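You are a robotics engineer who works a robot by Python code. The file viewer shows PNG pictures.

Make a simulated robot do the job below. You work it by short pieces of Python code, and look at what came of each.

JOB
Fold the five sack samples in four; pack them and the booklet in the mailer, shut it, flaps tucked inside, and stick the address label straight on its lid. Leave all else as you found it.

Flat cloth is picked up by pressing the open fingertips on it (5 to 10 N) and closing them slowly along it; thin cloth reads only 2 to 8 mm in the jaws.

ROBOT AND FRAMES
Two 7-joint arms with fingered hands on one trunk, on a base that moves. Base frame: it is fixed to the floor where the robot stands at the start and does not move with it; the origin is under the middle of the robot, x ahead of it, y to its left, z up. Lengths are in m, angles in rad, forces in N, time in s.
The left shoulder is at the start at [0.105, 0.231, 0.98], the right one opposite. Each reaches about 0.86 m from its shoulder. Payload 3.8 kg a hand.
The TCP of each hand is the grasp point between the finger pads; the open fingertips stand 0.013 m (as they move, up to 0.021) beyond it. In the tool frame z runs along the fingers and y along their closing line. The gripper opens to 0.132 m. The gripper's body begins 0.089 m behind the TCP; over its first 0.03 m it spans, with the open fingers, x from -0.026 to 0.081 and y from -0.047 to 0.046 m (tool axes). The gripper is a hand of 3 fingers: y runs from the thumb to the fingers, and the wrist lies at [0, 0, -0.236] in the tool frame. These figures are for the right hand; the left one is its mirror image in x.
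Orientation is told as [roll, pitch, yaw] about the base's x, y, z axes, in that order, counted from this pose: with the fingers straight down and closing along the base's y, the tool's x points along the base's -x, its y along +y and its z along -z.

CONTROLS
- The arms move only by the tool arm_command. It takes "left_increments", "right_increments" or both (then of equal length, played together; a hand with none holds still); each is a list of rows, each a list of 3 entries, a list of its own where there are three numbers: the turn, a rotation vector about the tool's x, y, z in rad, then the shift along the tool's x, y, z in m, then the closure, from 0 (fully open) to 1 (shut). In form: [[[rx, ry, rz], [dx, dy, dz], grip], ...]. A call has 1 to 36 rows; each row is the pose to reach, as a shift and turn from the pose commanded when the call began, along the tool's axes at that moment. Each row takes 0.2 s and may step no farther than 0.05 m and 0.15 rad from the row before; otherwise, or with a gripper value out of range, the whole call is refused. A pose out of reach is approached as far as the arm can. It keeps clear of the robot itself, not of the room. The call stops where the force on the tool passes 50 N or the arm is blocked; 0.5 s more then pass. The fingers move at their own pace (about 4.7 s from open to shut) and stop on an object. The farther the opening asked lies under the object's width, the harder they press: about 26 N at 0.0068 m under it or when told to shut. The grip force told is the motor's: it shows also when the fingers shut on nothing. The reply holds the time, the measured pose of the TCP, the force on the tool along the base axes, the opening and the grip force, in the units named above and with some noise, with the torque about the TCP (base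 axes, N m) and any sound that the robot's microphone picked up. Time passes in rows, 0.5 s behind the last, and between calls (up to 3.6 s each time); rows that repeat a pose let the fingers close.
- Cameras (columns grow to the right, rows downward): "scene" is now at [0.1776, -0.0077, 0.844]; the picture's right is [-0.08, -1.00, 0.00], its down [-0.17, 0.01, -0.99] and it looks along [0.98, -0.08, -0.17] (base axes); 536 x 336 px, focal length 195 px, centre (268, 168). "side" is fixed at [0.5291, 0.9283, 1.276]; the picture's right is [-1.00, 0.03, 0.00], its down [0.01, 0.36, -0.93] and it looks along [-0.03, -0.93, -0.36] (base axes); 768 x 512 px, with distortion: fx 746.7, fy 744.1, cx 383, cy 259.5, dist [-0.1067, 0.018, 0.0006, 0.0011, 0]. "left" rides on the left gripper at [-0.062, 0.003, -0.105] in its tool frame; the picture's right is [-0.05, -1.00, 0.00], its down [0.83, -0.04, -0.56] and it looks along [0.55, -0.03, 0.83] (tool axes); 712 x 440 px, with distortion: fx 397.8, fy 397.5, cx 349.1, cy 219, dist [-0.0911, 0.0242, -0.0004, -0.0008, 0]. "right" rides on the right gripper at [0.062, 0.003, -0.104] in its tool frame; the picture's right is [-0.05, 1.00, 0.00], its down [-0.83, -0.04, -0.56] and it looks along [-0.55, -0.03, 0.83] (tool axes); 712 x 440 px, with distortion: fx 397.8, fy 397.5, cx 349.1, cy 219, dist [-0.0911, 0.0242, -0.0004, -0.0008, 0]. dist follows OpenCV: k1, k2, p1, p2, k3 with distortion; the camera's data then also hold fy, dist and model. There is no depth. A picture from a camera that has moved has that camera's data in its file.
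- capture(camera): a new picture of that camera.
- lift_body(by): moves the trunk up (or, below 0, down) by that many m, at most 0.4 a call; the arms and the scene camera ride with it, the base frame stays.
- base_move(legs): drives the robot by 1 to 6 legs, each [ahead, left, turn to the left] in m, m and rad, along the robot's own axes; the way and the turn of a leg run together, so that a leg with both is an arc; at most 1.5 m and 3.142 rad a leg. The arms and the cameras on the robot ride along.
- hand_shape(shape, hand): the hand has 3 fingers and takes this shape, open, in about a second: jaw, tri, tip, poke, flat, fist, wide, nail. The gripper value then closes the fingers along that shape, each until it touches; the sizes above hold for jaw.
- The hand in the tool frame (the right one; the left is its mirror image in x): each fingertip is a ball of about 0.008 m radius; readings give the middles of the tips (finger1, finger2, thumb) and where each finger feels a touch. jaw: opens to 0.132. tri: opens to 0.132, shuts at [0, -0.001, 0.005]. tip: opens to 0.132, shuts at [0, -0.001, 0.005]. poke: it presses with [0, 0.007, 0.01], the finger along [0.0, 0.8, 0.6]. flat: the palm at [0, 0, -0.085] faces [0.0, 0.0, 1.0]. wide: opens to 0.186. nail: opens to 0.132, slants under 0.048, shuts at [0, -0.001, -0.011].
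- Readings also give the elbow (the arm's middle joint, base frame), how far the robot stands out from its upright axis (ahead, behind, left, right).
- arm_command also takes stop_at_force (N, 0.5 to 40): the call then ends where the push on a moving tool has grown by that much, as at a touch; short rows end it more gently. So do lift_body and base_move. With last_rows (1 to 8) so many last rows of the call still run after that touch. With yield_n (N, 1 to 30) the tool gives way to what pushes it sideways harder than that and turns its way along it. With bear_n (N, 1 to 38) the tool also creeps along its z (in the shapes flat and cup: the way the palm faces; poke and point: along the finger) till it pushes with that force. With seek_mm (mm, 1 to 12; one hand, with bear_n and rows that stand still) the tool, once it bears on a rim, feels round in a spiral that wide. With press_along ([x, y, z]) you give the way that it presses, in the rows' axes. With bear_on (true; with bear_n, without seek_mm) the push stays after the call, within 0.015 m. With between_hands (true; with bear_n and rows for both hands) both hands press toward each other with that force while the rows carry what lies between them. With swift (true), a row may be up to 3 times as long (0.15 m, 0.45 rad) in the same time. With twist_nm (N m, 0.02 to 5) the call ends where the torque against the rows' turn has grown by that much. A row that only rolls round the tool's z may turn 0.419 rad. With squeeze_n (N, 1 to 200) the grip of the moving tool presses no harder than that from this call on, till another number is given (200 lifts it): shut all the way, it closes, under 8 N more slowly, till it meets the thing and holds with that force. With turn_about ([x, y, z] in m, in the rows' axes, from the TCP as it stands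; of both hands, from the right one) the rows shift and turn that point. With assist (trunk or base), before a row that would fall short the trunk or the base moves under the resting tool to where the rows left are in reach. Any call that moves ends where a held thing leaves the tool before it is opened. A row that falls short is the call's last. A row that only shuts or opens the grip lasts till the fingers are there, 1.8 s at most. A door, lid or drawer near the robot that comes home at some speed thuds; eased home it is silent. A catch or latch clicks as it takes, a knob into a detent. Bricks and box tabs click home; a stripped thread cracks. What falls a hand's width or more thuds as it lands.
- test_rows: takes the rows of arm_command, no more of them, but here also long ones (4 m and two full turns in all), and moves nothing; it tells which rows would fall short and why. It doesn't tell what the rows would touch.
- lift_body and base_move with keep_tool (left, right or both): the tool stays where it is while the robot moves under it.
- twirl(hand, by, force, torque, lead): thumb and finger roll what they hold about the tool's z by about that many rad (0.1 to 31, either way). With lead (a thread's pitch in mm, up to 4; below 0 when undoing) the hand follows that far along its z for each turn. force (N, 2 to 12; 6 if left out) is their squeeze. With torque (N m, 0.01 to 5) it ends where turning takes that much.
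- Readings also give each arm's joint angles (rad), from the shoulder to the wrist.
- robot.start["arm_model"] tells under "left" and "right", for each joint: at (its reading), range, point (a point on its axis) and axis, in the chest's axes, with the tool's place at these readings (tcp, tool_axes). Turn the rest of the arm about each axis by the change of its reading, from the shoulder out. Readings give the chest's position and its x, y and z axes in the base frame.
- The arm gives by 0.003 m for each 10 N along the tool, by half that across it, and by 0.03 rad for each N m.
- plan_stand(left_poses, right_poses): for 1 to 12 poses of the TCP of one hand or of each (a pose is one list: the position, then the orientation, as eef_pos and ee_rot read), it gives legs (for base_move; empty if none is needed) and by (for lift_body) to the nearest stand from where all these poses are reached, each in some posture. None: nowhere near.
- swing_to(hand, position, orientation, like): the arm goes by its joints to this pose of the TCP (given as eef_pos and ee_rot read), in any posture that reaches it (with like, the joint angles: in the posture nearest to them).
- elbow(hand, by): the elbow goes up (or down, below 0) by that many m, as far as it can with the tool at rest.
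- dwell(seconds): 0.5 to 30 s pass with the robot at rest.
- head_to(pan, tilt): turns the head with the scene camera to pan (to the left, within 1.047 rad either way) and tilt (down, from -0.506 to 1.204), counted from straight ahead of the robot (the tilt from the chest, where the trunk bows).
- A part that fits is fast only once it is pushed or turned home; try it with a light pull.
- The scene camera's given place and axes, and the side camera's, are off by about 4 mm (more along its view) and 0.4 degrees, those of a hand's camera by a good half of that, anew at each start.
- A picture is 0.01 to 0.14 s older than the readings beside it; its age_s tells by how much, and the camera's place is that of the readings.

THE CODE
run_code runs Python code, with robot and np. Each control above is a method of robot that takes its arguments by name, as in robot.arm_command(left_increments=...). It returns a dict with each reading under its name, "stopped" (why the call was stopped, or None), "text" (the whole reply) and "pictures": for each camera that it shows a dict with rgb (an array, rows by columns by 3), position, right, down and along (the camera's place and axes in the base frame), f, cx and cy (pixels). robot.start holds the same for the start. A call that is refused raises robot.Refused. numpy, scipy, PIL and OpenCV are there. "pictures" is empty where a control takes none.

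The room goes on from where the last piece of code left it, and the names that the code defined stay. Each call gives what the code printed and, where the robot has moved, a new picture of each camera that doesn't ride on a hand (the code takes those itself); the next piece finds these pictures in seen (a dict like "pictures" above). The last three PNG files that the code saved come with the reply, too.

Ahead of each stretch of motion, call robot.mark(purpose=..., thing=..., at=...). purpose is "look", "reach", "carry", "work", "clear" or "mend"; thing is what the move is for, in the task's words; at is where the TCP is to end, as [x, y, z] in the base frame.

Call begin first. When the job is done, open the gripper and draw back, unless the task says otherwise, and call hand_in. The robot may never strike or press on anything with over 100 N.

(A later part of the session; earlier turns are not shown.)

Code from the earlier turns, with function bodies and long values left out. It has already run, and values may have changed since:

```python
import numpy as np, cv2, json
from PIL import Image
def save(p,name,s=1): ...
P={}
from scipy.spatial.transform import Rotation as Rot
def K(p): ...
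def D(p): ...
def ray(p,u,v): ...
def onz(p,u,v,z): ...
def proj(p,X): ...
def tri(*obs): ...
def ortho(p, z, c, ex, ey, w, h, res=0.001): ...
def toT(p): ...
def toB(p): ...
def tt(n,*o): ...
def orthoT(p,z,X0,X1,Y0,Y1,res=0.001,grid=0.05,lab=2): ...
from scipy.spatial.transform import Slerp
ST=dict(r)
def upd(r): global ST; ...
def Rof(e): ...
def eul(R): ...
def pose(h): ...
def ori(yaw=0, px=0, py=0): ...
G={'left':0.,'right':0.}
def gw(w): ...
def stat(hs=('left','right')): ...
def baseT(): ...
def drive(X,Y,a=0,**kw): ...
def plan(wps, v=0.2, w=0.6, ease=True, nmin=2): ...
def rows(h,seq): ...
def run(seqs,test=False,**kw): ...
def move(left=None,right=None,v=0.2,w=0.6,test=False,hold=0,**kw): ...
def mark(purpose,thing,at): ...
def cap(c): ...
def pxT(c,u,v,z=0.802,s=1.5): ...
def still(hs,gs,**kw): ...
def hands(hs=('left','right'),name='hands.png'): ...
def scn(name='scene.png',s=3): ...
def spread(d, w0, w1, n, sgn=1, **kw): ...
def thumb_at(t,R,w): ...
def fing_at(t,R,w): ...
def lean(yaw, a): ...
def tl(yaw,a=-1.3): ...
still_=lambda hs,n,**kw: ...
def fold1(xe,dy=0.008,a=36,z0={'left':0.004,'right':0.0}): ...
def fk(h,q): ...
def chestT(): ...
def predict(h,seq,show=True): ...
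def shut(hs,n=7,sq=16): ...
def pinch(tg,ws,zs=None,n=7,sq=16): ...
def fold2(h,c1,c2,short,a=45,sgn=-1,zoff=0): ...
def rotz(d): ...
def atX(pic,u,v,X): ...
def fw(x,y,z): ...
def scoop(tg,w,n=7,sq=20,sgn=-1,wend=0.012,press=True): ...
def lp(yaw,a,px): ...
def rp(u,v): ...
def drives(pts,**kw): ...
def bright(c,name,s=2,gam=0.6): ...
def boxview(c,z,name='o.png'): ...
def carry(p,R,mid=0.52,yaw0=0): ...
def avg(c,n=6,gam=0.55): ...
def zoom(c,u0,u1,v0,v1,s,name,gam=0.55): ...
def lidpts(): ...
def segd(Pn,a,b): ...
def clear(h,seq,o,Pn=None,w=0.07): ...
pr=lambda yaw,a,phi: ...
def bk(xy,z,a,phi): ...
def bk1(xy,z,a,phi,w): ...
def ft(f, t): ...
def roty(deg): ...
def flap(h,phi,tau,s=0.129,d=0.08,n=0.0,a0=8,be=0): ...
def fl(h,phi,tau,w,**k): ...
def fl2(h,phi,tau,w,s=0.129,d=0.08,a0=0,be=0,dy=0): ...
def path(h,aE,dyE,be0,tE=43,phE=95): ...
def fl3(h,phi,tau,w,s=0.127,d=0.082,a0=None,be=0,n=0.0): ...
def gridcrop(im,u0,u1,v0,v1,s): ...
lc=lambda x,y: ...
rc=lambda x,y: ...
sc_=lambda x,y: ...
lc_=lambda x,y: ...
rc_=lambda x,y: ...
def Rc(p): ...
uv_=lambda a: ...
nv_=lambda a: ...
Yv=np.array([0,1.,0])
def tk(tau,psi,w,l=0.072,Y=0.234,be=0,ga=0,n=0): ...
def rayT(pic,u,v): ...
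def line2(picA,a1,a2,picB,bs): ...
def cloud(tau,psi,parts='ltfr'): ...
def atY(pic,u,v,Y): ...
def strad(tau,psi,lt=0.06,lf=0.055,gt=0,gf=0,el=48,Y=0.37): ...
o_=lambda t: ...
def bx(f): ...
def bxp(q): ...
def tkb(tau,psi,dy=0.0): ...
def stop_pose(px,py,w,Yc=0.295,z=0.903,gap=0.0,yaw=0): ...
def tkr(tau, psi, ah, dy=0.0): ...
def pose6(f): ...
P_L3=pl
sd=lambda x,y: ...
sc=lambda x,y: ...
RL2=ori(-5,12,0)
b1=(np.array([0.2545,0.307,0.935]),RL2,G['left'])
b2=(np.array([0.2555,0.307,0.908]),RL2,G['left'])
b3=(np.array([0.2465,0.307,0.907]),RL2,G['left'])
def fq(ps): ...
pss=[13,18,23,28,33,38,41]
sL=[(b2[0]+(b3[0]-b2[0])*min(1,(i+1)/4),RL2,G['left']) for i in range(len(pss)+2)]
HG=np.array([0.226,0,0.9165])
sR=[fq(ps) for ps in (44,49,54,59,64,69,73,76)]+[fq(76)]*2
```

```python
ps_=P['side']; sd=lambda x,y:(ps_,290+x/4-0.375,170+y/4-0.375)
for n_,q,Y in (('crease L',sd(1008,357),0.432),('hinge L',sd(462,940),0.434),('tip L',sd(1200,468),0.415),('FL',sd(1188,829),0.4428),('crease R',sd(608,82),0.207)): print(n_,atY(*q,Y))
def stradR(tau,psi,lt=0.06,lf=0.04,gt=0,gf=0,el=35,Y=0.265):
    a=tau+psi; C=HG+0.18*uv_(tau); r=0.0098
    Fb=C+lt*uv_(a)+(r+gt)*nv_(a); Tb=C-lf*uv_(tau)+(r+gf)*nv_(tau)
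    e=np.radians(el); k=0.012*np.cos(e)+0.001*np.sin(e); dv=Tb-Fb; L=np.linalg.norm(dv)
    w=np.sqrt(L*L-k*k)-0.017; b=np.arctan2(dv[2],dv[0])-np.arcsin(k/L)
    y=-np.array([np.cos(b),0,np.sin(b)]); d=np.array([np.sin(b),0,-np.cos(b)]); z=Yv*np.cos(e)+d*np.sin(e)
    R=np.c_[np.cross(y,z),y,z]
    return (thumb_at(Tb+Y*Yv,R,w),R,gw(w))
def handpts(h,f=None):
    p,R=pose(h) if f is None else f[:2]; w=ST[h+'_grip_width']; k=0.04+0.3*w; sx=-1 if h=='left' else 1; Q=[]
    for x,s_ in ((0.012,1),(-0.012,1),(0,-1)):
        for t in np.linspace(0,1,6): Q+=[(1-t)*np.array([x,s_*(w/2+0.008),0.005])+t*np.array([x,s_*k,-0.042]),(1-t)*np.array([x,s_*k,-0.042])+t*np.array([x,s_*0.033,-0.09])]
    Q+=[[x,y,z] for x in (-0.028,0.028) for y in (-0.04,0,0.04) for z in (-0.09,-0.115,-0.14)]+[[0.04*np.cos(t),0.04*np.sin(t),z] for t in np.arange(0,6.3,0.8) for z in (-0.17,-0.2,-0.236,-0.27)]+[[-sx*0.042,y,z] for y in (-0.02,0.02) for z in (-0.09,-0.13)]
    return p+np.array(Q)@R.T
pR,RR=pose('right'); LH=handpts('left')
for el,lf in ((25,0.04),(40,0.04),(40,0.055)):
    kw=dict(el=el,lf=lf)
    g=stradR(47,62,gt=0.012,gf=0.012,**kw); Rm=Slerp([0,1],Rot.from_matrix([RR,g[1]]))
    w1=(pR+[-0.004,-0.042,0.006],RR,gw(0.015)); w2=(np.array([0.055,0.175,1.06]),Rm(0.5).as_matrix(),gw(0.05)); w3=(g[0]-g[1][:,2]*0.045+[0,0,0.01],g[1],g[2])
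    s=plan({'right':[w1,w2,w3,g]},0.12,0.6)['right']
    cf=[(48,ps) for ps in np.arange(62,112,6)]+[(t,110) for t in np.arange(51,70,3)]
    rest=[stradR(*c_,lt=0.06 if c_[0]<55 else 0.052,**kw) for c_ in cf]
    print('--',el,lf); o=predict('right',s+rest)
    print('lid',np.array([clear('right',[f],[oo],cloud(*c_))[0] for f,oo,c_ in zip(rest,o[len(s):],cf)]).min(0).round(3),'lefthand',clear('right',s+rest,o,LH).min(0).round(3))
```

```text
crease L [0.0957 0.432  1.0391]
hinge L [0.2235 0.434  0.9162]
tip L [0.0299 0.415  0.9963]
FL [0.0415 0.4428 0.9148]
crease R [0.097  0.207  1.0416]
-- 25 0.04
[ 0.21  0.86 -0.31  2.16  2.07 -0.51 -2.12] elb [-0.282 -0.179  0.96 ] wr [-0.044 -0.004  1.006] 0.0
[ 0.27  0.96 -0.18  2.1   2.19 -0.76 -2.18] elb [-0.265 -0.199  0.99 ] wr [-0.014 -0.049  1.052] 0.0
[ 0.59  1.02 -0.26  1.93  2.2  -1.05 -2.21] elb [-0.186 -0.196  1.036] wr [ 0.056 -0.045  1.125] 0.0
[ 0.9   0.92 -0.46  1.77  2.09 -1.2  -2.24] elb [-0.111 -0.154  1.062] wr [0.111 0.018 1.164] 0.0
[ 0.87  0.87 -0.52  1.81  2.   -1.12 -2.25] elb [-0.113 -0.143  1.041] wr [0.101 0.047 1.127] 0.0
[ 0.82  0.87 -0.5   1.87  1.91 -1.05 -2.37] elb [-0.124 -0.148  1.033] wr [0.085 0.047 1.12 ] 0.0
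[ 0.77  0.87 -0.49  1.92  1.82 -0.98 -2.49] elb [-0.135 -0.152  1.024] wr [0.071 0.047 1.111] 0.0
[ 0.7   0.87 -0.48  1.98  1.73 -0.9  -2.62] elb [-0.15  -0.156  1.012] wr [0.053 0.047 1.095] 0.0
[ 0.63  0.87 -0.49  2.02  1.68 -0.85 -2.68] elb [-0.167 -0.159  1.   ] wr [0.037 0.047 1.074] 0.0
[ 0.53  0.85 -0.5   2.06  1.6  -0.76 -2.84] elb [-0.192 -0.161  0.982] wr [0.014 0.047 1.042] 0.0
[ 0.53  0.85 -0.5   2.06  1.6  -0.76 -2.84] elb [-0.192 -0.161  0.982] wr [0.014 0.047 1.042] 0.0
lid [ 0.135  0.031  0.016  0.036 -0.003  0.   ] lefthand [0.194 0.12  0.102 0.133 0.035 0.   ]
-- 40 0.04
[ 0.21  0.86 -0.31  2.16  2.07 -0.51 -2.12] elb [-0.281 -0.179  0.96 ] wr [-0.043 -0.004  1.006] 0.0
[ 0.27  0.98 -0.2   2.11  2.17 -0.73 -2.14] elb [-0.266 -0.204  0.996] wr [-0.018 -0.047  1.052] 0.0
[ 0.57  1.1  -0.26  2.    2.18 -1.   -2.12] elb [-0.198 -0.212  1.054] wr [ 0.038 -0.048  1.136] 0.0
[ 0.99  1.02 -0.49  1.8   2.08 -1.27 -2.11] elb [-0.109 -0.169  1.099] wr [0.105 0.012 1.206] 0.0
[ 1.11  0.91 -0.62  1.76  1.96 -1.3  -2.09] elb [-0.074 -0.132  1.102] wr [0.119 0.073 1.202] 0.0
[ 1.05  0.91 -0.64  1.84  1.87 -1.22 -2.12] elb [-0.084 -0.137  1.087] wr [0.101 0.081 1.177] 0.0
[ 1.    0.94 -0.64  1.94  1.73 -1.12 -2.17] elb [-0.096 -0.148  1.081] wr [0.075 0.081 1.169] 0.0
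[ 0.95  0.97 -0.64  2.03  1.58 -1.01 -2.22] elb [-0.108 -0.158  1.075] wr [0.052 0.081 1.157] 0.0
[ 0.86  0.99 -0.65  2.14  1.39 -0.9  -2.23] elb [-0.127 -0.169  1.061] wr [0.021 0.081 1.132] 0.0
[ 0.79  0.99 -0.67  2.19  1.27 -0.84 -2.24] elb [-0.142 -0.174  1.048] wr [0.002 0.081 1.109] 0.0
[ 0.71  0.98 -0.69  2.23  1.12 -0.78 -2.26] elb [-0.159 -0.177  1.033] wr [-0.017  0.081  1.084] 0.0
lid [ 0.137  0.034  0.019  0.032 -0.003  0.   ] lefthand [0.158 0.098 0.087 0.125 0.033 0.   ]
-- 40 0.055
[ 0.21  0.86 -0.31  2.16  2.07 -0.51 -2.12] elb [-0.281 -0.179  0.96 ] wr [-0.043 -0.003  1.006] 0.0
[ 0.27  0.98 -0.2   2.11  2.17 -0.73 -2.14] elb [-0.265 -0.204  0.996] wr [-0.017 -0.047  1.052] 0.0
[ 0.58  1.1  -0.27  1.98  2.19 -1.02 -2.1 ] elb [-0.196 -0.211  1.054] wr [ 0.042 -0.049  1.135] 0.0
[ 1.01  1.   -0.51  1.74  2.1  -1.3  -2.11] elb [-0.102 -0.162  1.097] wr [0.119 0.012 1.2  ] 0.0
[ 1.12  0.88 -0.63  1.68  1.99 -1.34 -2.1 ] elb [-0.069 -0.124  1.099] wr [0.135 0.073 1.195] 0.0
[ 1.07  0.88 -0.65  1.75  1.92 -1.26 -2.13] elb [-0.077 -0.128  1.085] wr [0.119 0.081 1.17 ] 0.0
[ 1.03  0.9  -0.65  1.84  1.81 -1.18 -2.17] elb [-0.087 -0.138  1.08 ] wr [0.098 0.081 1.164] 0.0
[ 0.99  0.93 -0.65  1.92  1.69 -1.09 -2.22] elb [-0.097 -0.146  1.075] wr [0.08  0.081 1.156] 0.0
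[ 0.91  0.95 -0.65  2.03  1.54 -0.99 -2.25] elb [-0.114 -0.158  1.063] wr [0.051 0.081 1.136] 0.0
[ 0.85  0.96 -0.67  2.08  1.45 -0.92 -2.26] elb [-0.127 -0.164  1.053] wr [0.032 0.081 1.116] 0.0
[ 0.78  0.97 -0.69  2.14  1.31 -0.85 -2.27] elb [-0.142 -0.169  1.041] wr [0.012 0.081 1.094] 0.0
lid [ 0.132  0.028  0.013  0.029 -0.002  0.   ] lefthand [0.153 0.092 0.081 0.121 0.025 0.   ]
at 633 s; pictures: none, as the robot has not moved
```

```python
pR,RR=pose('right')
def rel(ps,w):
    f=fq(ps); R=RR; th=f[0]+f[1]@np.array([0,-0.0095,0.004]); return (thumb_at(th,R,w-0.001),R,gw(w))
SK=dict(el=35,lf=0.045)
g=stradR(47,55,gt=0.012,gf=0.012,**SK); Rm=Slerp([0,1],Rot.from_matrix([RR,g[1]]))
mark('clear','front tuck flap of the mailer',rel(69,0.034)[0]+[0,-0.04,0])
seq=[rel(75,0.008),rel(73,0.014),rel(71,0.02),rel(70,0.027),rel(69,0.034),rel(69,0.034),rel(69,0.034)]
run({'right':seq}); stat(); print(ST['right_wrist_torque']); hands(['right'])
```

```text
left p [0.2463 0.3067 0.9074] rot [  0.9 -11.9  -5. ] F [ 1.   0.2 -0.9] w 0.1194 ff 0.0 q [ 1.73  0.41 -1.55  1.03 -1.58  1.23 -0.66]
right p [0.0292 0.2364 1.0246] rot [ 91.9 -56.1 -23.6] F [ 1.8  3.1 -0.5] w 0.0351 ff 0.1 q [ 0.25  0.92 -0.39  2.25  1.96 -0.39 -2.  ]
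  > right joints allow a turn about the tool's z of: [5.76, -1.047]
  > stops so far: 1
[0.11, -0.03, 0.08]
at 635 s; pictures: scene, side, hands.png
```

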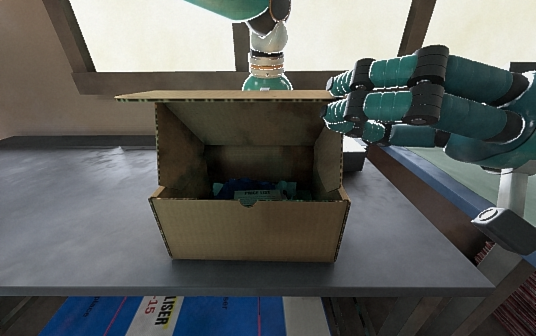

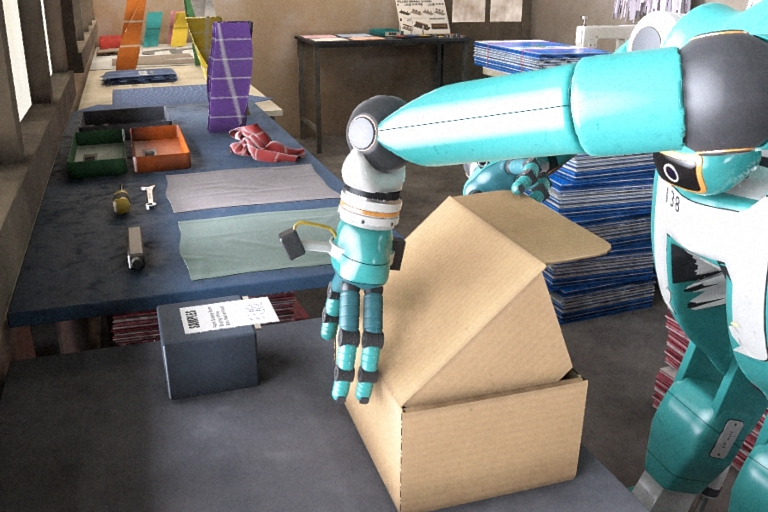

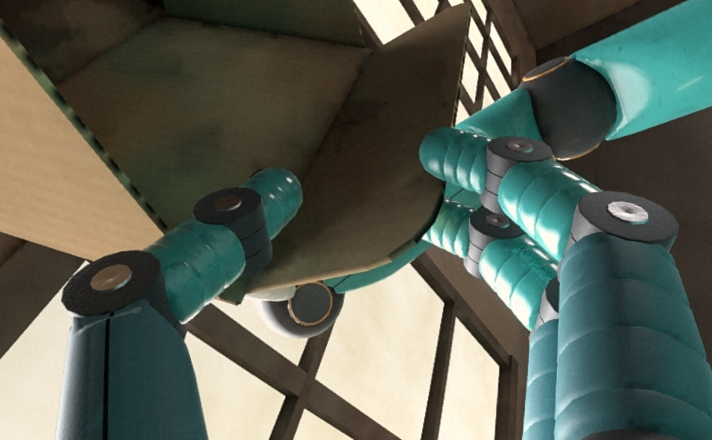

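```python
ps_=cap('side'); pc_=cap('scene')
for n_,q,Y in (('crease L',(546,264),0.434),('hinge L',(402,406),0.436),('tip L',(611,247),0.415),('FL',(586,379),0.445),('crease R',(450,196),0.209)): print(n_,atY(ps_,*q,Y))
print('FL',pxT(pc_,149,199,0.915,1),'FR',pxT(pc_,351,201,0.915,1))
pl=cap('left')
Image.fromarray(pl['rgb']).save('z1.png')
```

```text
crease L [0.0921 0.434  1.0345]
hinge L [0.2272 0.436  0.9167]
tip L [0.0107 0.415  1.0345]
FL [0.0435 0.445  0.9141]
crease R [0.0872 0.209  1.0342]
FL [0.0411 0.4466 0.915 ] FR [0.0387 0.2004 0.915 ]
at 635 s; pictures: z1.png
```

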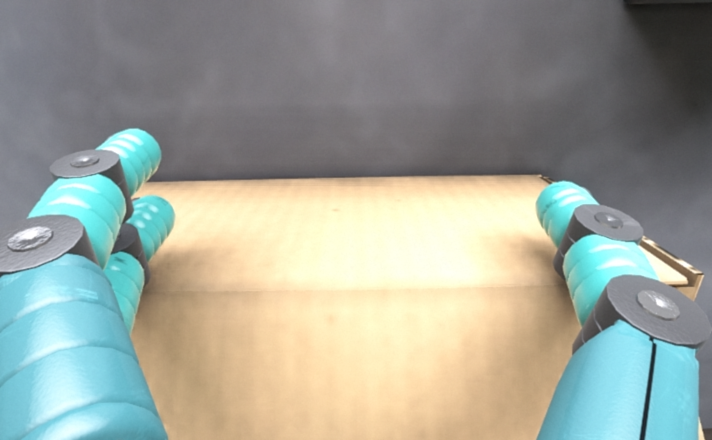

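```python
HG=np.array([0.2225,0,0.9165]); SK=dict(el=35,lf=0.035,Y=0.27)
pR,RR=pose('right')
g=stradR(49,41,lt=0.085,gt=0.014,gf=0.022,**SK); print(g[0],0.132*(1-g[2]),g[1].round(2))
Rm=Slerp([0,1],Rot.from_matrix([RR,g[1]]))
w1=(pR+[-0.003,-0.045,0.002],RR,gw(0.036)); w2=(np.array([0.035,0.182,1.07]),Rm(0.45).as_matrix(),gw(0.06)); w3=(g[0]+[-0.005,-0.04,0.022],Rm(0.9).as_matrix(),gw(0.10))
s=plan({'right':[w1,w2,w3,g]},0.11,0.55)['right']
o=predict('right',s)
print(np.c_[[x[0] for x in s],clear('right',s,o,cloud(49,41))[:,1:5],clear('right',s,o,handpts('left'))[:,:5].min(1)].round(3))
```

```text
[0.0691 0.2667 1.0544] 0.11681790577593694 [[-0.2  -0.97 -0.14]
 [-0.57 -0.    0.82]
 [-0.79  0.25 -0.56]]
[ 0.21  0.91 -0.33  2.25  2.01 -0.44 -2.05] elb [-0.284 -0.189  0.972] wr [-0.061  0.003  1.02 ] 0.0
[ 0.22  0.99 -0.18  2.19  2.15 -0.67 -2.11] elb [-0.28  -0.207  0.996] wr [-0.039 -0.04   1.055] 0.0
[ 0.51  1.11 -0.23  2.08  2.19 -0.94 -2.08] elb [-0.212 -0.216  1.05 ] wr [ 0.017 -0.043  1.135] 0.0
[ 0.91  1.03 -0.46  1.9   2.1  -1.18 -2.07] elb [-0.123 -0.176  1.085] wr [0.082 0.015 1.189] 0.0
[ 1.05  0.91 -0.6   1.83  1.99 -1.22 -2.06] elb [-0.085 -0.138  1.087] wr [0.102 0.073 1.186] 0.0
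[ 1.05  0.91 -0.6   1.83  1.99 -1.22 -2.06] elb [-0.085 -0.138  1.087] wr [0.102 0.073 1.186] 0.0
[[ 0.028  0.222  1.025  0.077  0.06   0.077 -0.006  0.135]
 [ 0.026  0.199  1.026  0.1    0.083  0.098 -0.007  0.147]
 [ 0.026  0.19   1.028  0.109  0.092  0.107 -0.001  0.15 ]
 [ 0.028  0.186  1.039  0.115  0.098  0.11   0.007  0.147]
 [ 0.03   0.183  1.055  0.122  0.106  0.115  0.019  0.143]
 [ 0.033  0.182  1.067  0.129  0.114  0.12   0.028  0.139]
 [ 0.038  0.183  1.071  0.132  0.118  0.124  0.025  0.132]
 [ 0.046  0.192  1.074  0.127  0.109  0.12   0.017  0.116]
 [ 0.055  0.206  1.075  0.116  0.098  0.11   0.017  0.095]
 [ 0.063  0.221  1.076  0.106  0.088  0.097  0.026  0.075]
 [ 0.066  0.237  1.074  0.094  0.078  0.083  0.028  0.059]
 [ 0.069  0.256  1.062  0.075  0.06   0.061  0.019  0.045]
 [ 0.069  0.267  1.054  0.064  0.05   0.049  0.012  0.037]]
at 635 s; pictures: none, as the robot has not moved
```

```python
w0=(pR+[-0.004,-0.015,0.002],RR,gw(0.036)); w1=(pR+[-0.005,-0.052,0.002],RR,gw(0.036)); w2=(np.array([0.035,0.178,1.07]),Rm(0.45).as_matrix(),gw(0.06))
mark('reach','front corner of the mailer lid',g[0])
move(right=[w0,w1,w2,w3,g],v=0.11,w=0.55); stat(); hands(['right'])
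pR,RR=pose('right'); print([ (pR+RR@np.array(t)).round(4) for t in ST['right_fingertips']])
```

```text
left p [0.2463 0.3066 0.9075] rot [  0.9 -11.9  -5. ] F [ 1.   0.3 -0.9] w 0.1194 ff 0.0 q [ 1.73  0.41 -1.55  1.04 -1.58  1.24 -0.66]
right p [0.0695 0.2666 1.0549] rot [ 23.7 -52.8  70.6] F [ 1.2  2.2 -0.3] w 0.1122 ff 0.0 q [ 1.04  0.9  -0.58  1.83  1.98 -1.23 -2.05]
  > right joints allow a turn about the tool's z of: [5.585, -1.047]
  > stops so far: 1
[array([0.0026, 0.2641, 1.0579]), array([0.0076, 0.278 , 1.0778]), array([0.1344, 0.2702, 1.0364])]
at 638 s; pictures: scene, side, hands.png
```

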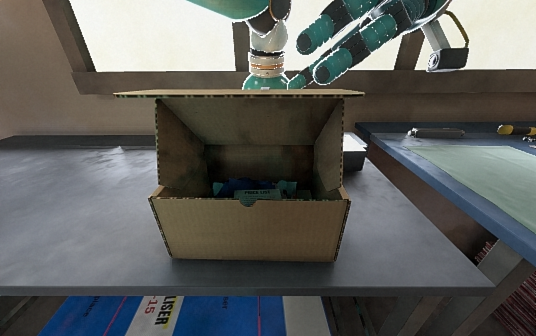

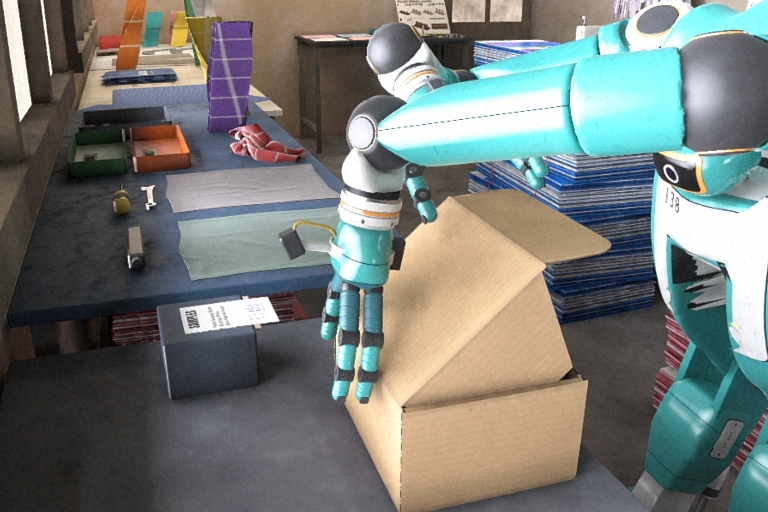

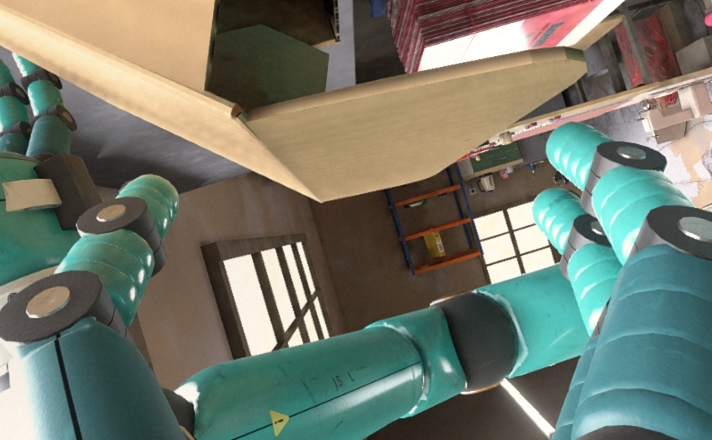

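```python
pr_=P['right']
tips=[(pR+RR@np.array(t)) for t in ST['right_fingertips']]
print([proj(pr_,toB(t))[0].round(0) for t in tips])
for du in (0,-9):
    print('tip',[pxT(pr_,u+du,v,1.037,1) for u,v in ((580,78),(520,117),(440,170))],'crease',atY(pr_,245+du,122,0.215),atY(pr_,322+du,202,0.434))
zoom('right',400,660,20,280,4,'z1.png',0.9)
```

```text
[array([563., 144.]), array([546., 213.]), array([143., 201.])]
tip [array([-0.0179,  0.2777,  1.037 ]), array([-0.0157,  0.3253,  1.037 ]), array([-0.0108,  0.4895,  1.037 ])] crease [0.0832 0.215  1.0404] [0.0909 0.434  1.0392]
tip [array([-0.0123,  0.2737,  1.037 ]), array([-0.0084,  0.318 ,  1.037 ]), array([0.0021, 0.4636, 1.037 ])] crease [0.0847 0.215  1.0399] [0.0972 0.434  1.0374]
at 638 s; pictures: z1.png
```

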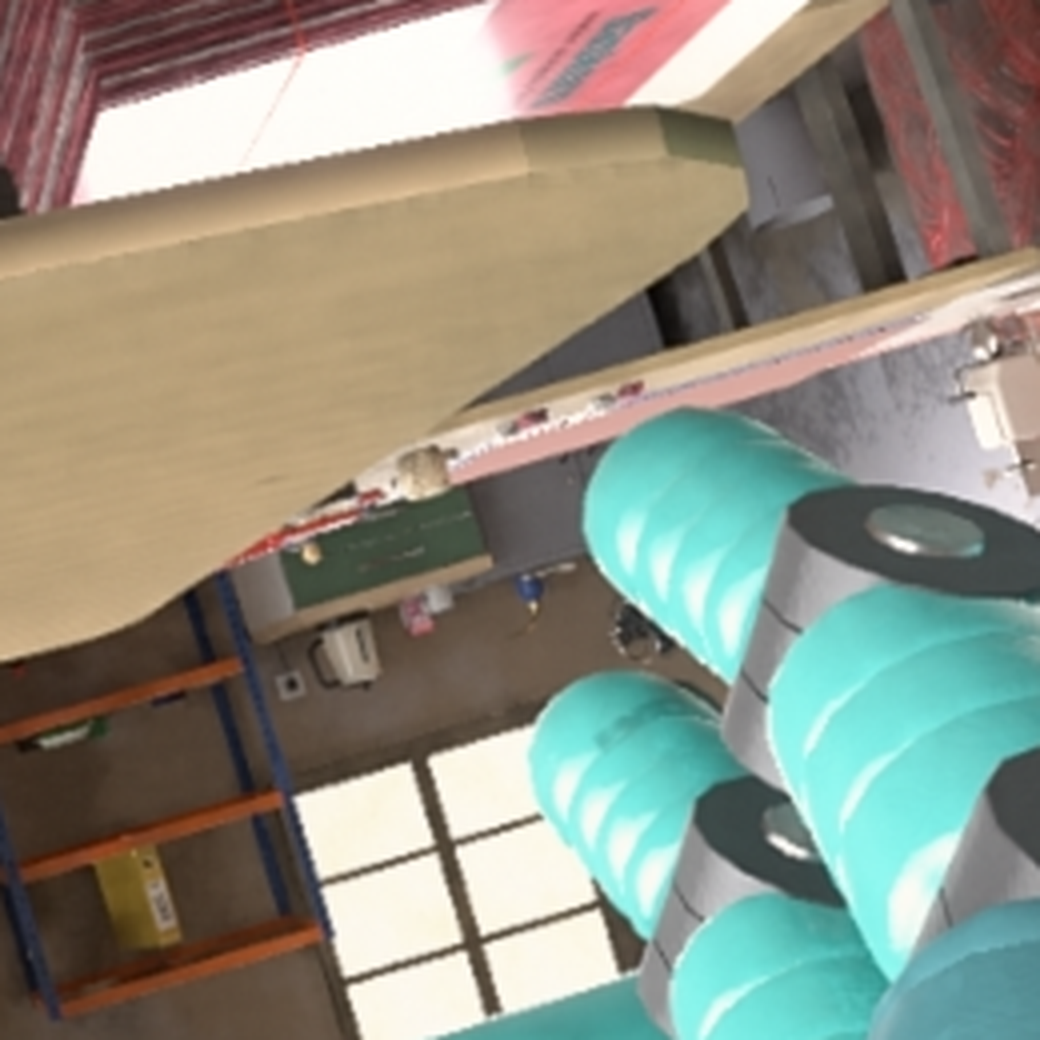

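```python
for n_,(u,v),Y in (('round start',(531,63),0.215),('mid',(566,59),0.218),('mid2',(585,61),0.225),('tip',(587,72),0.235),('crease',(245,122),0.215)):
    print(n_,atY(pr_,u-8,v-2,Y))
pc_=cap('scene'); ps_=cap('side')
print('tip',line2(ps_,(530,193),(603,237),pc_,[(135,95),(345,93.5)]))
print('finger',tt('f1',(pc_,322,75),(ps_,539,181)), tips[0])
```

```text
round start [0.0322 0.215  1.0441]
mid [0.0239 0.218  1.0443]
mid2 [0.0158 0.225  1.0438]
tip [0.0096 0.235  1.0439]
crease [0.0845 0.215  1.0396]
tip [[0.0097 0.404  1.0391]
 [0.0048 0.243  1.041 ]]
f1 [0.0024 0.2617 1.056 ] [0.0025, 0.0025]
finger [0.0024 0.2617 1.056 ] [0.0026 0.2641 1.0579]
at 638 s; pictures: none, as the robot has not moved
```

```python
def push(ps,tau=48):
    global HG
    HG=np.array([np.interp(ps,[42,68],[0.220,0.2245]),0,0.9165])
    return stradR(tau,ps,lt=np.interp(ps,[40,75,100],[0.083,0.078,0.074]),gt=np.interp(ps,[40,70],[-0.0013,0]),gf=np.interp(ps,[40,75,100],[0.02,0.012,0.001]),**SK)
mark('work','front tuck flap of the mailer',push(100)[0])
seq=[push(ps) for ps in (37,40,44,48,52,56,60,64,68,72,75,75,75)]
print([round(0.132*(1-f[2]),3) for f in seq])
run({'right':seq},squeeze_n=20,stop_at_force=15); stat(); hands(['right'])
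```

```text
[0.112, 0.112, 0.111, 0.11, 0.108, 0.107, 0.105, 0.103, 0.101, 0.099, 0.097, 0.097, 0.097]
left p [0.2464 0.3066 0.9077] rot [  0.8 -11.9  -4.9] F [ 2.3 -0.1 -0.4] w 0.1215 ff 0.2 q [ 1.73  0.41 -1.55  1.04 -1.58  1.24 -0.66]
right p [0.0729 0.2661 1.0237] rot [-14.  -54.2 101.4] F [-1.8  1.9  1.2] w 0.0984 ff 0.0 q [ 0.92  0.96 -0.58  2.03  1.71 -1.03 -2.22]
  > left_touch: [-, [0.0195, 0.0678, -0.0155], [0.0096, -0.0695, -0.0176]]
  > right_touch: [[0.0156, 0.0563, 0.0089], -, -]
  > right joints allow a turn about the tool's z of: [5.934, -0.698]
  > stops so far: 1
at 641 s; pictures: scene, side, hands.png
```

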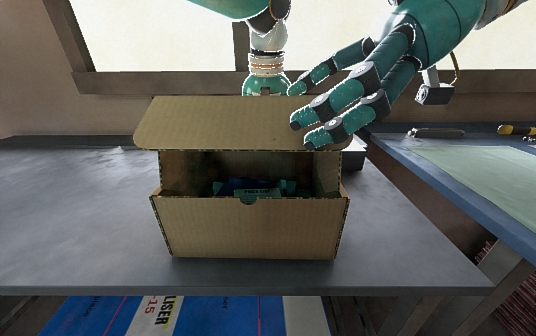

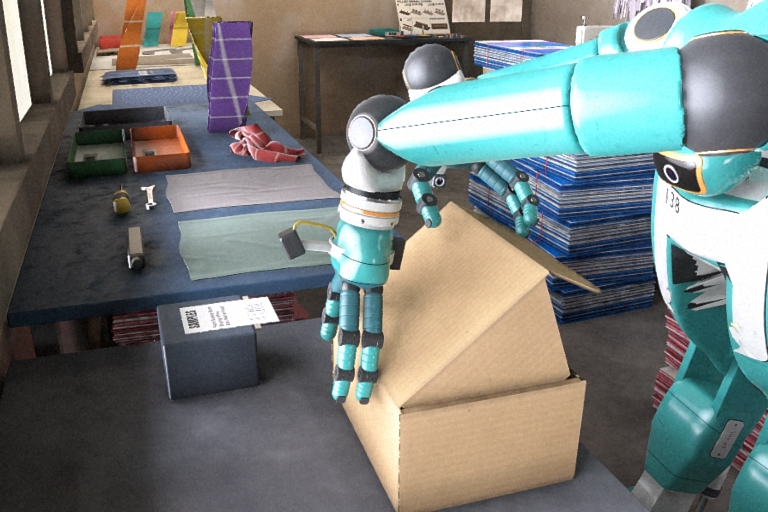

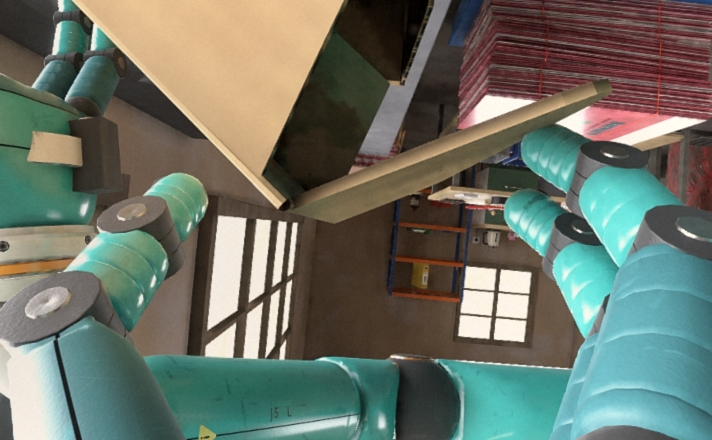

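```python
def tuckstate(cr,tp):
    pr_=P['right']; a=atY(pr_,cr[0]-8,cr[1]-2,0.215); b=atY(pr_,tp[0]-8,tp[1]-2,0.215)
    ang=np.degrees(np.arctan2(-(b-a)[0],(b-a)[2]))%360; tau=np.degrees(np.arccos((a[2]-0.9165)/0.18))
    pR,RR=pose('right'); tips=[(pR+RR@np.array(t)) for t in ST['right_fingertips']]
    print('crease',a,'tau',round(tau,1),'HGx',round(a[0]+0.18*np.sin(np.radians(tau)),4),'a',round(ang,1),'psi',round(ang-tau,1),'f1 l,n',round((tips[0]-a)@uv_(ang),4),round((tips[0]-a)@nv_(ang),4),'thumb l,n',round(-(tips[2]-a)@uv_(tau),4),round((tips[2]-a)@nv_(tau),4))
tuckstate((294,203),(555,102))
ps_=cap('side')
for n_,q,Y in (('crease L',(549,272),0.434),('hinge L',(400,406),0.436),('tip L',(599,291),0.415),('crease R',(448,202),0.209)): print(n_,atY(ps_,*q,Y))
HG=np.array([0.2245,0,0.9165])
cf=[(51,ps,0.073,g_) for ps,g_ in ((76,0.01),(82,0.008),(88,0.005),(94,0.003),(100,0.001))]+[(53,105,0.07,0),(56,109,0.066,-0.001),(59,111,0.061,-0.001),(62,111,0.056,-0.001),(65,111,0.052,-0.001),(68,109,0.048,-0.001),(71,106,0.04,-0.001)]
seq=[stradR(t,ps,lt=l,gf=g_,**SK) for t,ps,l,g_ in cf]
o=predict('right',seq)
print(np.array([np.r_[clear('right',[f],[oo],cloud(*c_[:2],'ltf'))[0][1:5],clear('right',[f],[oo],cloud(*c_[:2],'r'))[0][1:5],0.132*(1-f[2])] for f,oo,c_ in zip(seq,o,cf)]).round(3))
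```

```text
crease [0.0822 0.215  1.0292] tau 51.2 HGx 0.2225 a 117.0 psi 65.7 f1 l,n 0.0698 0.0055 thumb l,n 0.0366 0.0301
crease L [0.0883 0.434  1.0264]
hinge L [0.2291 0.436  0.9171]
tip L [0.0186 0.415  0.9902]
crease R [0.0894 0.209  1.0272]
[ 0.89  0.96 -0.59  2.05  1.67 -1.   -2.23] elb [-0.118 -0.161  1.062] wr [0.046 0.073 1.149] 0.0
[ 0.83  0.97 -0.6   2.11  1.53 -0.9  -2.3 ] elb [-0.131 -0.167  1.051] wr [0.028 0.073 1.131] 0.0
[ 0.74  0.97 -0.61  2.18  1.33 -0.79 -2.37] elb [-0.151 -0.173  1.035] wr [0.004 0.073 1.102] 0.0
[ 0.69  0.96 -0.63  2.2   1.27 -0.75 -2.39] elb [-0.163 -0.175  1.025] wr [-0.006  0.073  1.083] 0.0001
[ 0.7   0.96 -0.64  2.17  1.35 -0.78 -2.37] elb [-0.16  -0.174  1.026] wr [0.    0.073 1.081] 0.0
[[ 0.042  0.026  0.035 -0.002  0.138  0.127  0.099  0.07   0.09 ]
 [ 0.039  0.024  0.034 -0.002  0.133  0.121  0.095  0.062  0.087]
 [ 0.037  0.021  0.033 -0.002  0.128  0.115  0.091  0.056  0.082]
 [ 0.035  0.018  0.032 -0.002  0.123  0.109  0.088  0.049  0.077]
 [ 0.033  0.016  0.032 -0.002  0.118  0.104  0.084  0.044  0.073]
 [ 0.032  0.015  0.031 -0.002  0.11   0.095  0.079  0.037  0.067]
 [ 0.031  0.015  0.03  -0.003  0.1    0.085  0.073  0.029  0.06 ]
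 [ 0.031  0.015  0.029 -0.003  0.094  0.079  0.068  0.025  0.055]
 [ 0.031  0.016  0.029 -0.003  0.089  0.074  0.063  0.02   0.051]
 [ 0.031  0.017  0.029 -0.003  0.084  0.069  0.059  0.015  0.048]
 [ 0.033  0.018  0.029 -0.003  0.079  0.065  0.055  0.01   0.046]
 [ 0.036  0.022  0.03  -0.003  0.078  0.065  0.052  0.009  0.042]]
at 641 s; pictures: none, as the robot has not moved
```

```python
HG=np.array([0.224,0,0.9165])
pR,RR=pose('right'); f1=pR+RR@np.array(ST['right_fingertips'][0]); d_=f1-(HG+0.18*uv_(52)); d_[1]=0
L_=np.linalg.norm(d_); l0=np.sqrt(L_**2-0.009**2); a0=np.degrees(np.arctan2(-d_[0],d_[2])+np.arctan2(0.009,l0)); print(f1,l0,a0-52)
cf=[(52,ps,l0-0.002*(ps-70)/30,g_) for ps,g_ in ((72,0.024),(77,0.02),(82,0.016),(87,0.012),(92,0.008),(97,0.005),(102,0.003),(106,0.001))]+[(53,109,l0-0.004,0),(54,111,l0-0.006,-0.001)]
seq=[stradR(t,ps,lt=l,gf=g_,**SK) for t,ps,l,g_ in cf]
run({'right':seq+seq[-1:]*2},stop_at_force=15); stat(); hands(['right'])
```

```text
[0.0175 0.2637 1.0024] 0.06872898461739863 66.51911315807396
left p [0.2467 0.3072 0.9077] rot [  0.9 -11.9  -4.9] F [ 3.8  0.8 -0.7] w 0.1209 ff 0.1 q [ 1.73  0.41 -1.55  1.03 -1.58  1.24 -0.66]
right p [0.078  0.2672 0.9927] rot [-43.6 -45.5 124.2] F [-1.8  3.6  0.7] w 0.0549 ff 0.0 q [ 0.77  0.97 -0.61  2.16  1.38 -0.82 -2.35]
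  > left_touch: [-, [0.0191, 0.0676, -0.0155], [0.0087, -0.07, -0.0167]]
  > right_touch: [[0.0162, 0.0302, 0.01], -, [0.0027, -0.0301, 0.0069]]
  > right joints allow a turn about the tool's z of: [5.934, -0.698]
  > stops so far: 1
at 644 s; pictures: scene, side, hands.png
```

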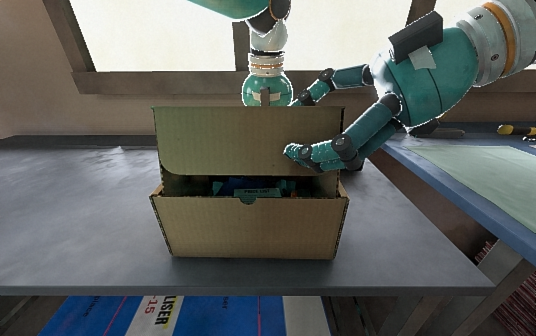

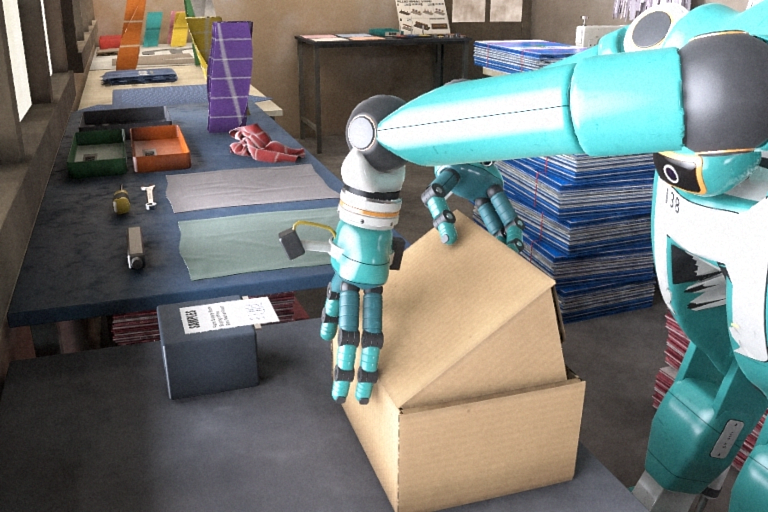

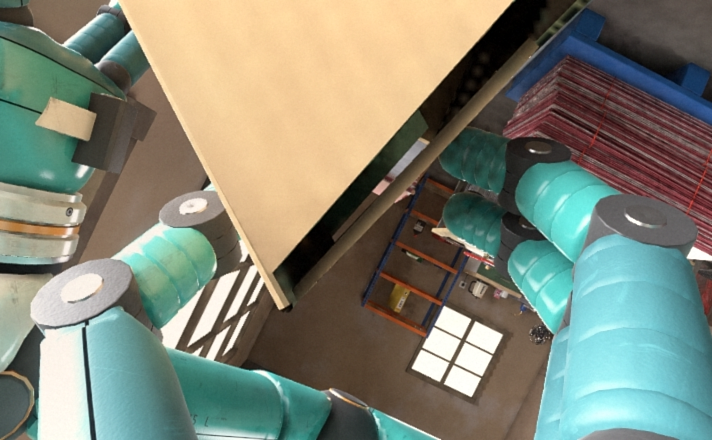

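```python
tuckstate((300,298),(528,50))
ps_=cap('side')
for n_,q,Y in (('crease L',(555,283),0.434),('hinge L',(400,407),0.436),('tip L',(565,343),0.415),('FL',(585,381),0.445)): print(n_,atY(ps_,*q,Y))
zoom('side',490,620,240,420,7,'z1.png',1.0)
zoom('scene',135,365,90,275,6,'z2.png',0.6)
```

```text
crease [0.0764 0.215  1.0155] tau 56.6 HGx 0.2267 a 163.8 psi 107.2 f1 l,n 0.0522 0.0049 thumb l,n 0.0337 0.0145
crease L [0.081  0.434  1.0147]
hinge L [0.2291 0.436  0.916 ]
tip L [0.0512 0.415  0.9394]
FL [0.0444 0.445  0.912 ]
at 644 s; pictures: z1.png, z2.png
```

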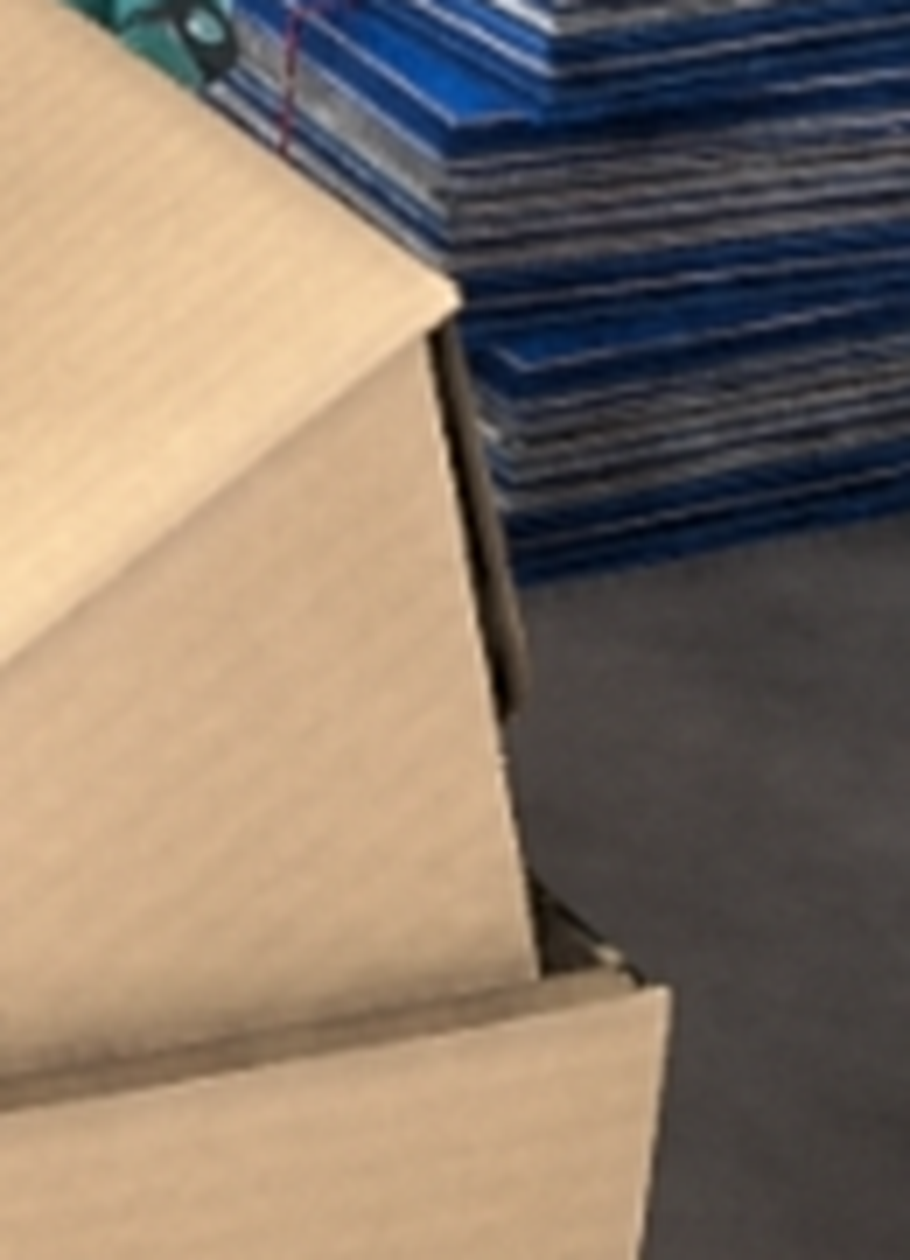

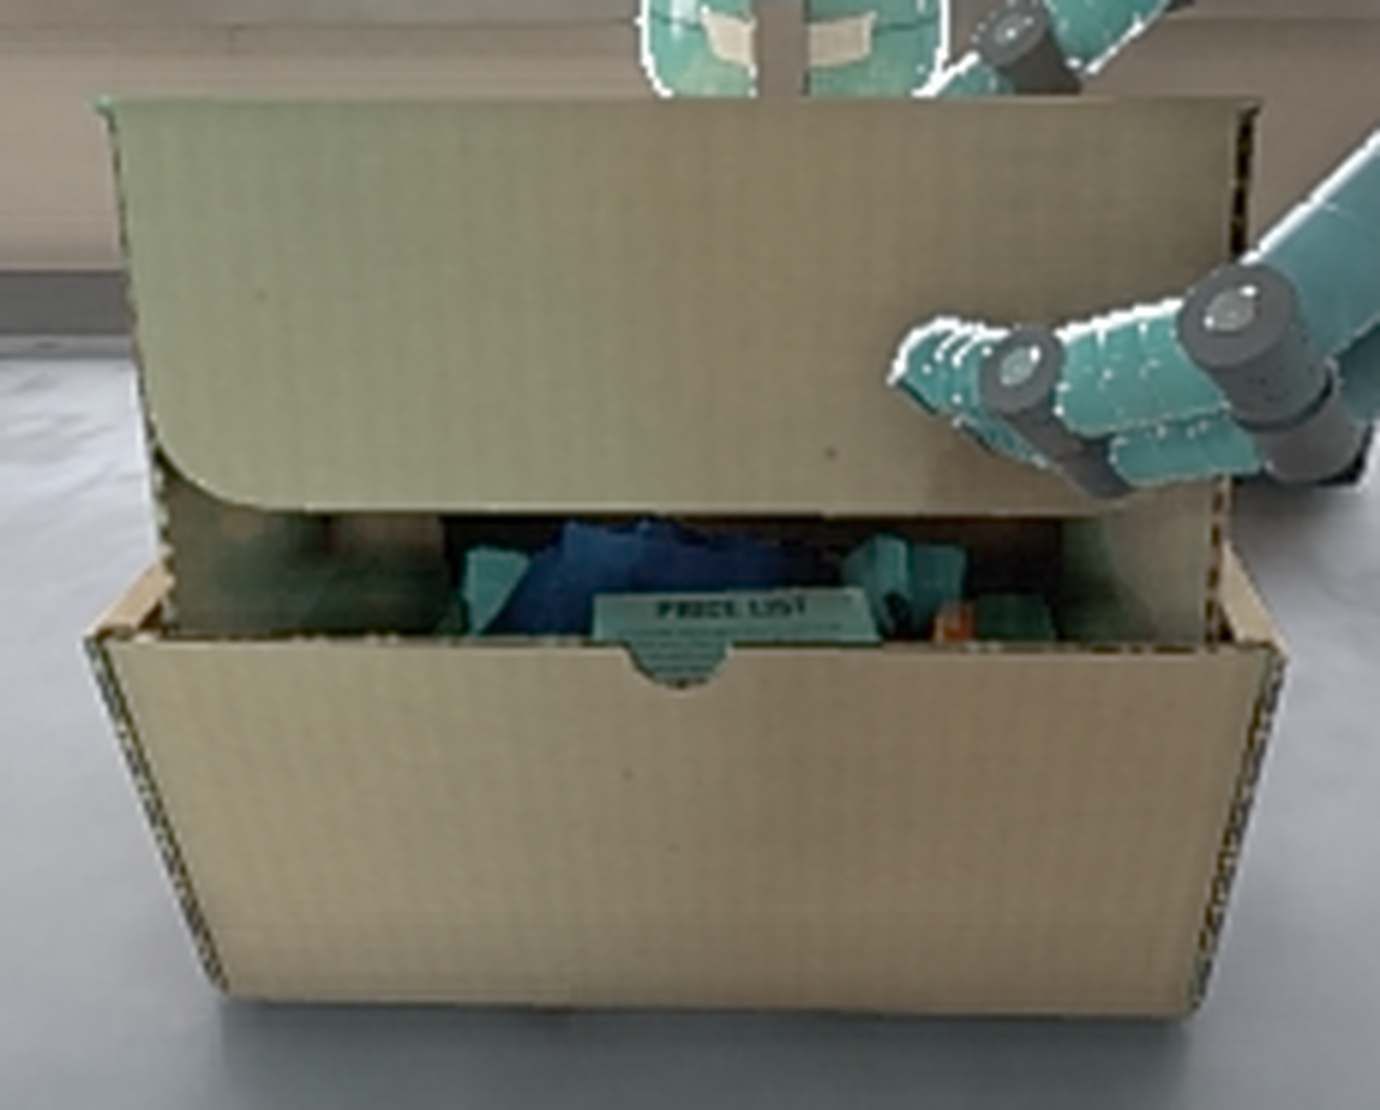

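```python
lt0=l0-0.006
cf=[(55,113,lt0),(57,114,lt0-0.001),(59,114,lt0-0.003),(61,114,lt0-0.005),(63,114,lt0-0.007),(65,113.5,lt0-0.009)]
seq=[stradR(t,ps,lt=l,gf=-0.001,**SK) for t,ps,l in cf]
print([(f[0]+f[1]@np.array([0.012,0.066*(1-f[2])+0.008,0.005])).round(4) for f in seq])
mark('work','lid of the mailer',seq[-1][0])
run({'right':seq+seq[-1:]*2},stop_at_force=12); stat(); hands(['right'])
zoom('side',490,620,260,440,7,'z1.png',1.0)
zoom('scene',135,365,90,275,6,'z2.png',0.6)
```

```text
[array([0.0539, 0.2639, 0.9604]), array([0.0537, 0.2639, 0.9551]), array([0.0527, 0.2639, 0.9511]), array([0.0518, 0.2639, 0.9471]), array([0.0509, 0.2639, 0.9431]), array([0.0497, 0.2639, 0.9391])]
left p [0.2463 0.3069 0.9075] rot [  0.8 -11.9  -4.9] F [ 2.3  0.3 -0.8] w 0.1203 ff 0.1 q [ 1.73  0.41 -1.55  1.04 -1.58  1.24 -0.66]
right p [0.0688 0.2664 0.9689] rot [-51.6 -41.7 130.1] F [-0.7  2.9  2.1] w 0.0501 ff 0.1 q [ 0.67  0.96 -0.63  2.2   1.23 -0.72 -2.42]
  > left_touch: [-, -, [0.009, -0.0696, -0.0165]]
  > right_touch: [[0.0149, 0.0297, 0.007], -, [0.0032, -0.0257, 0.0059]]
  > right joints allow a turn about the tool's z of: [5.934, -3.665]
  > stops so far: 1
at 646 s; pictures: scene, side, hands.png, z1.png, z2.png
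```

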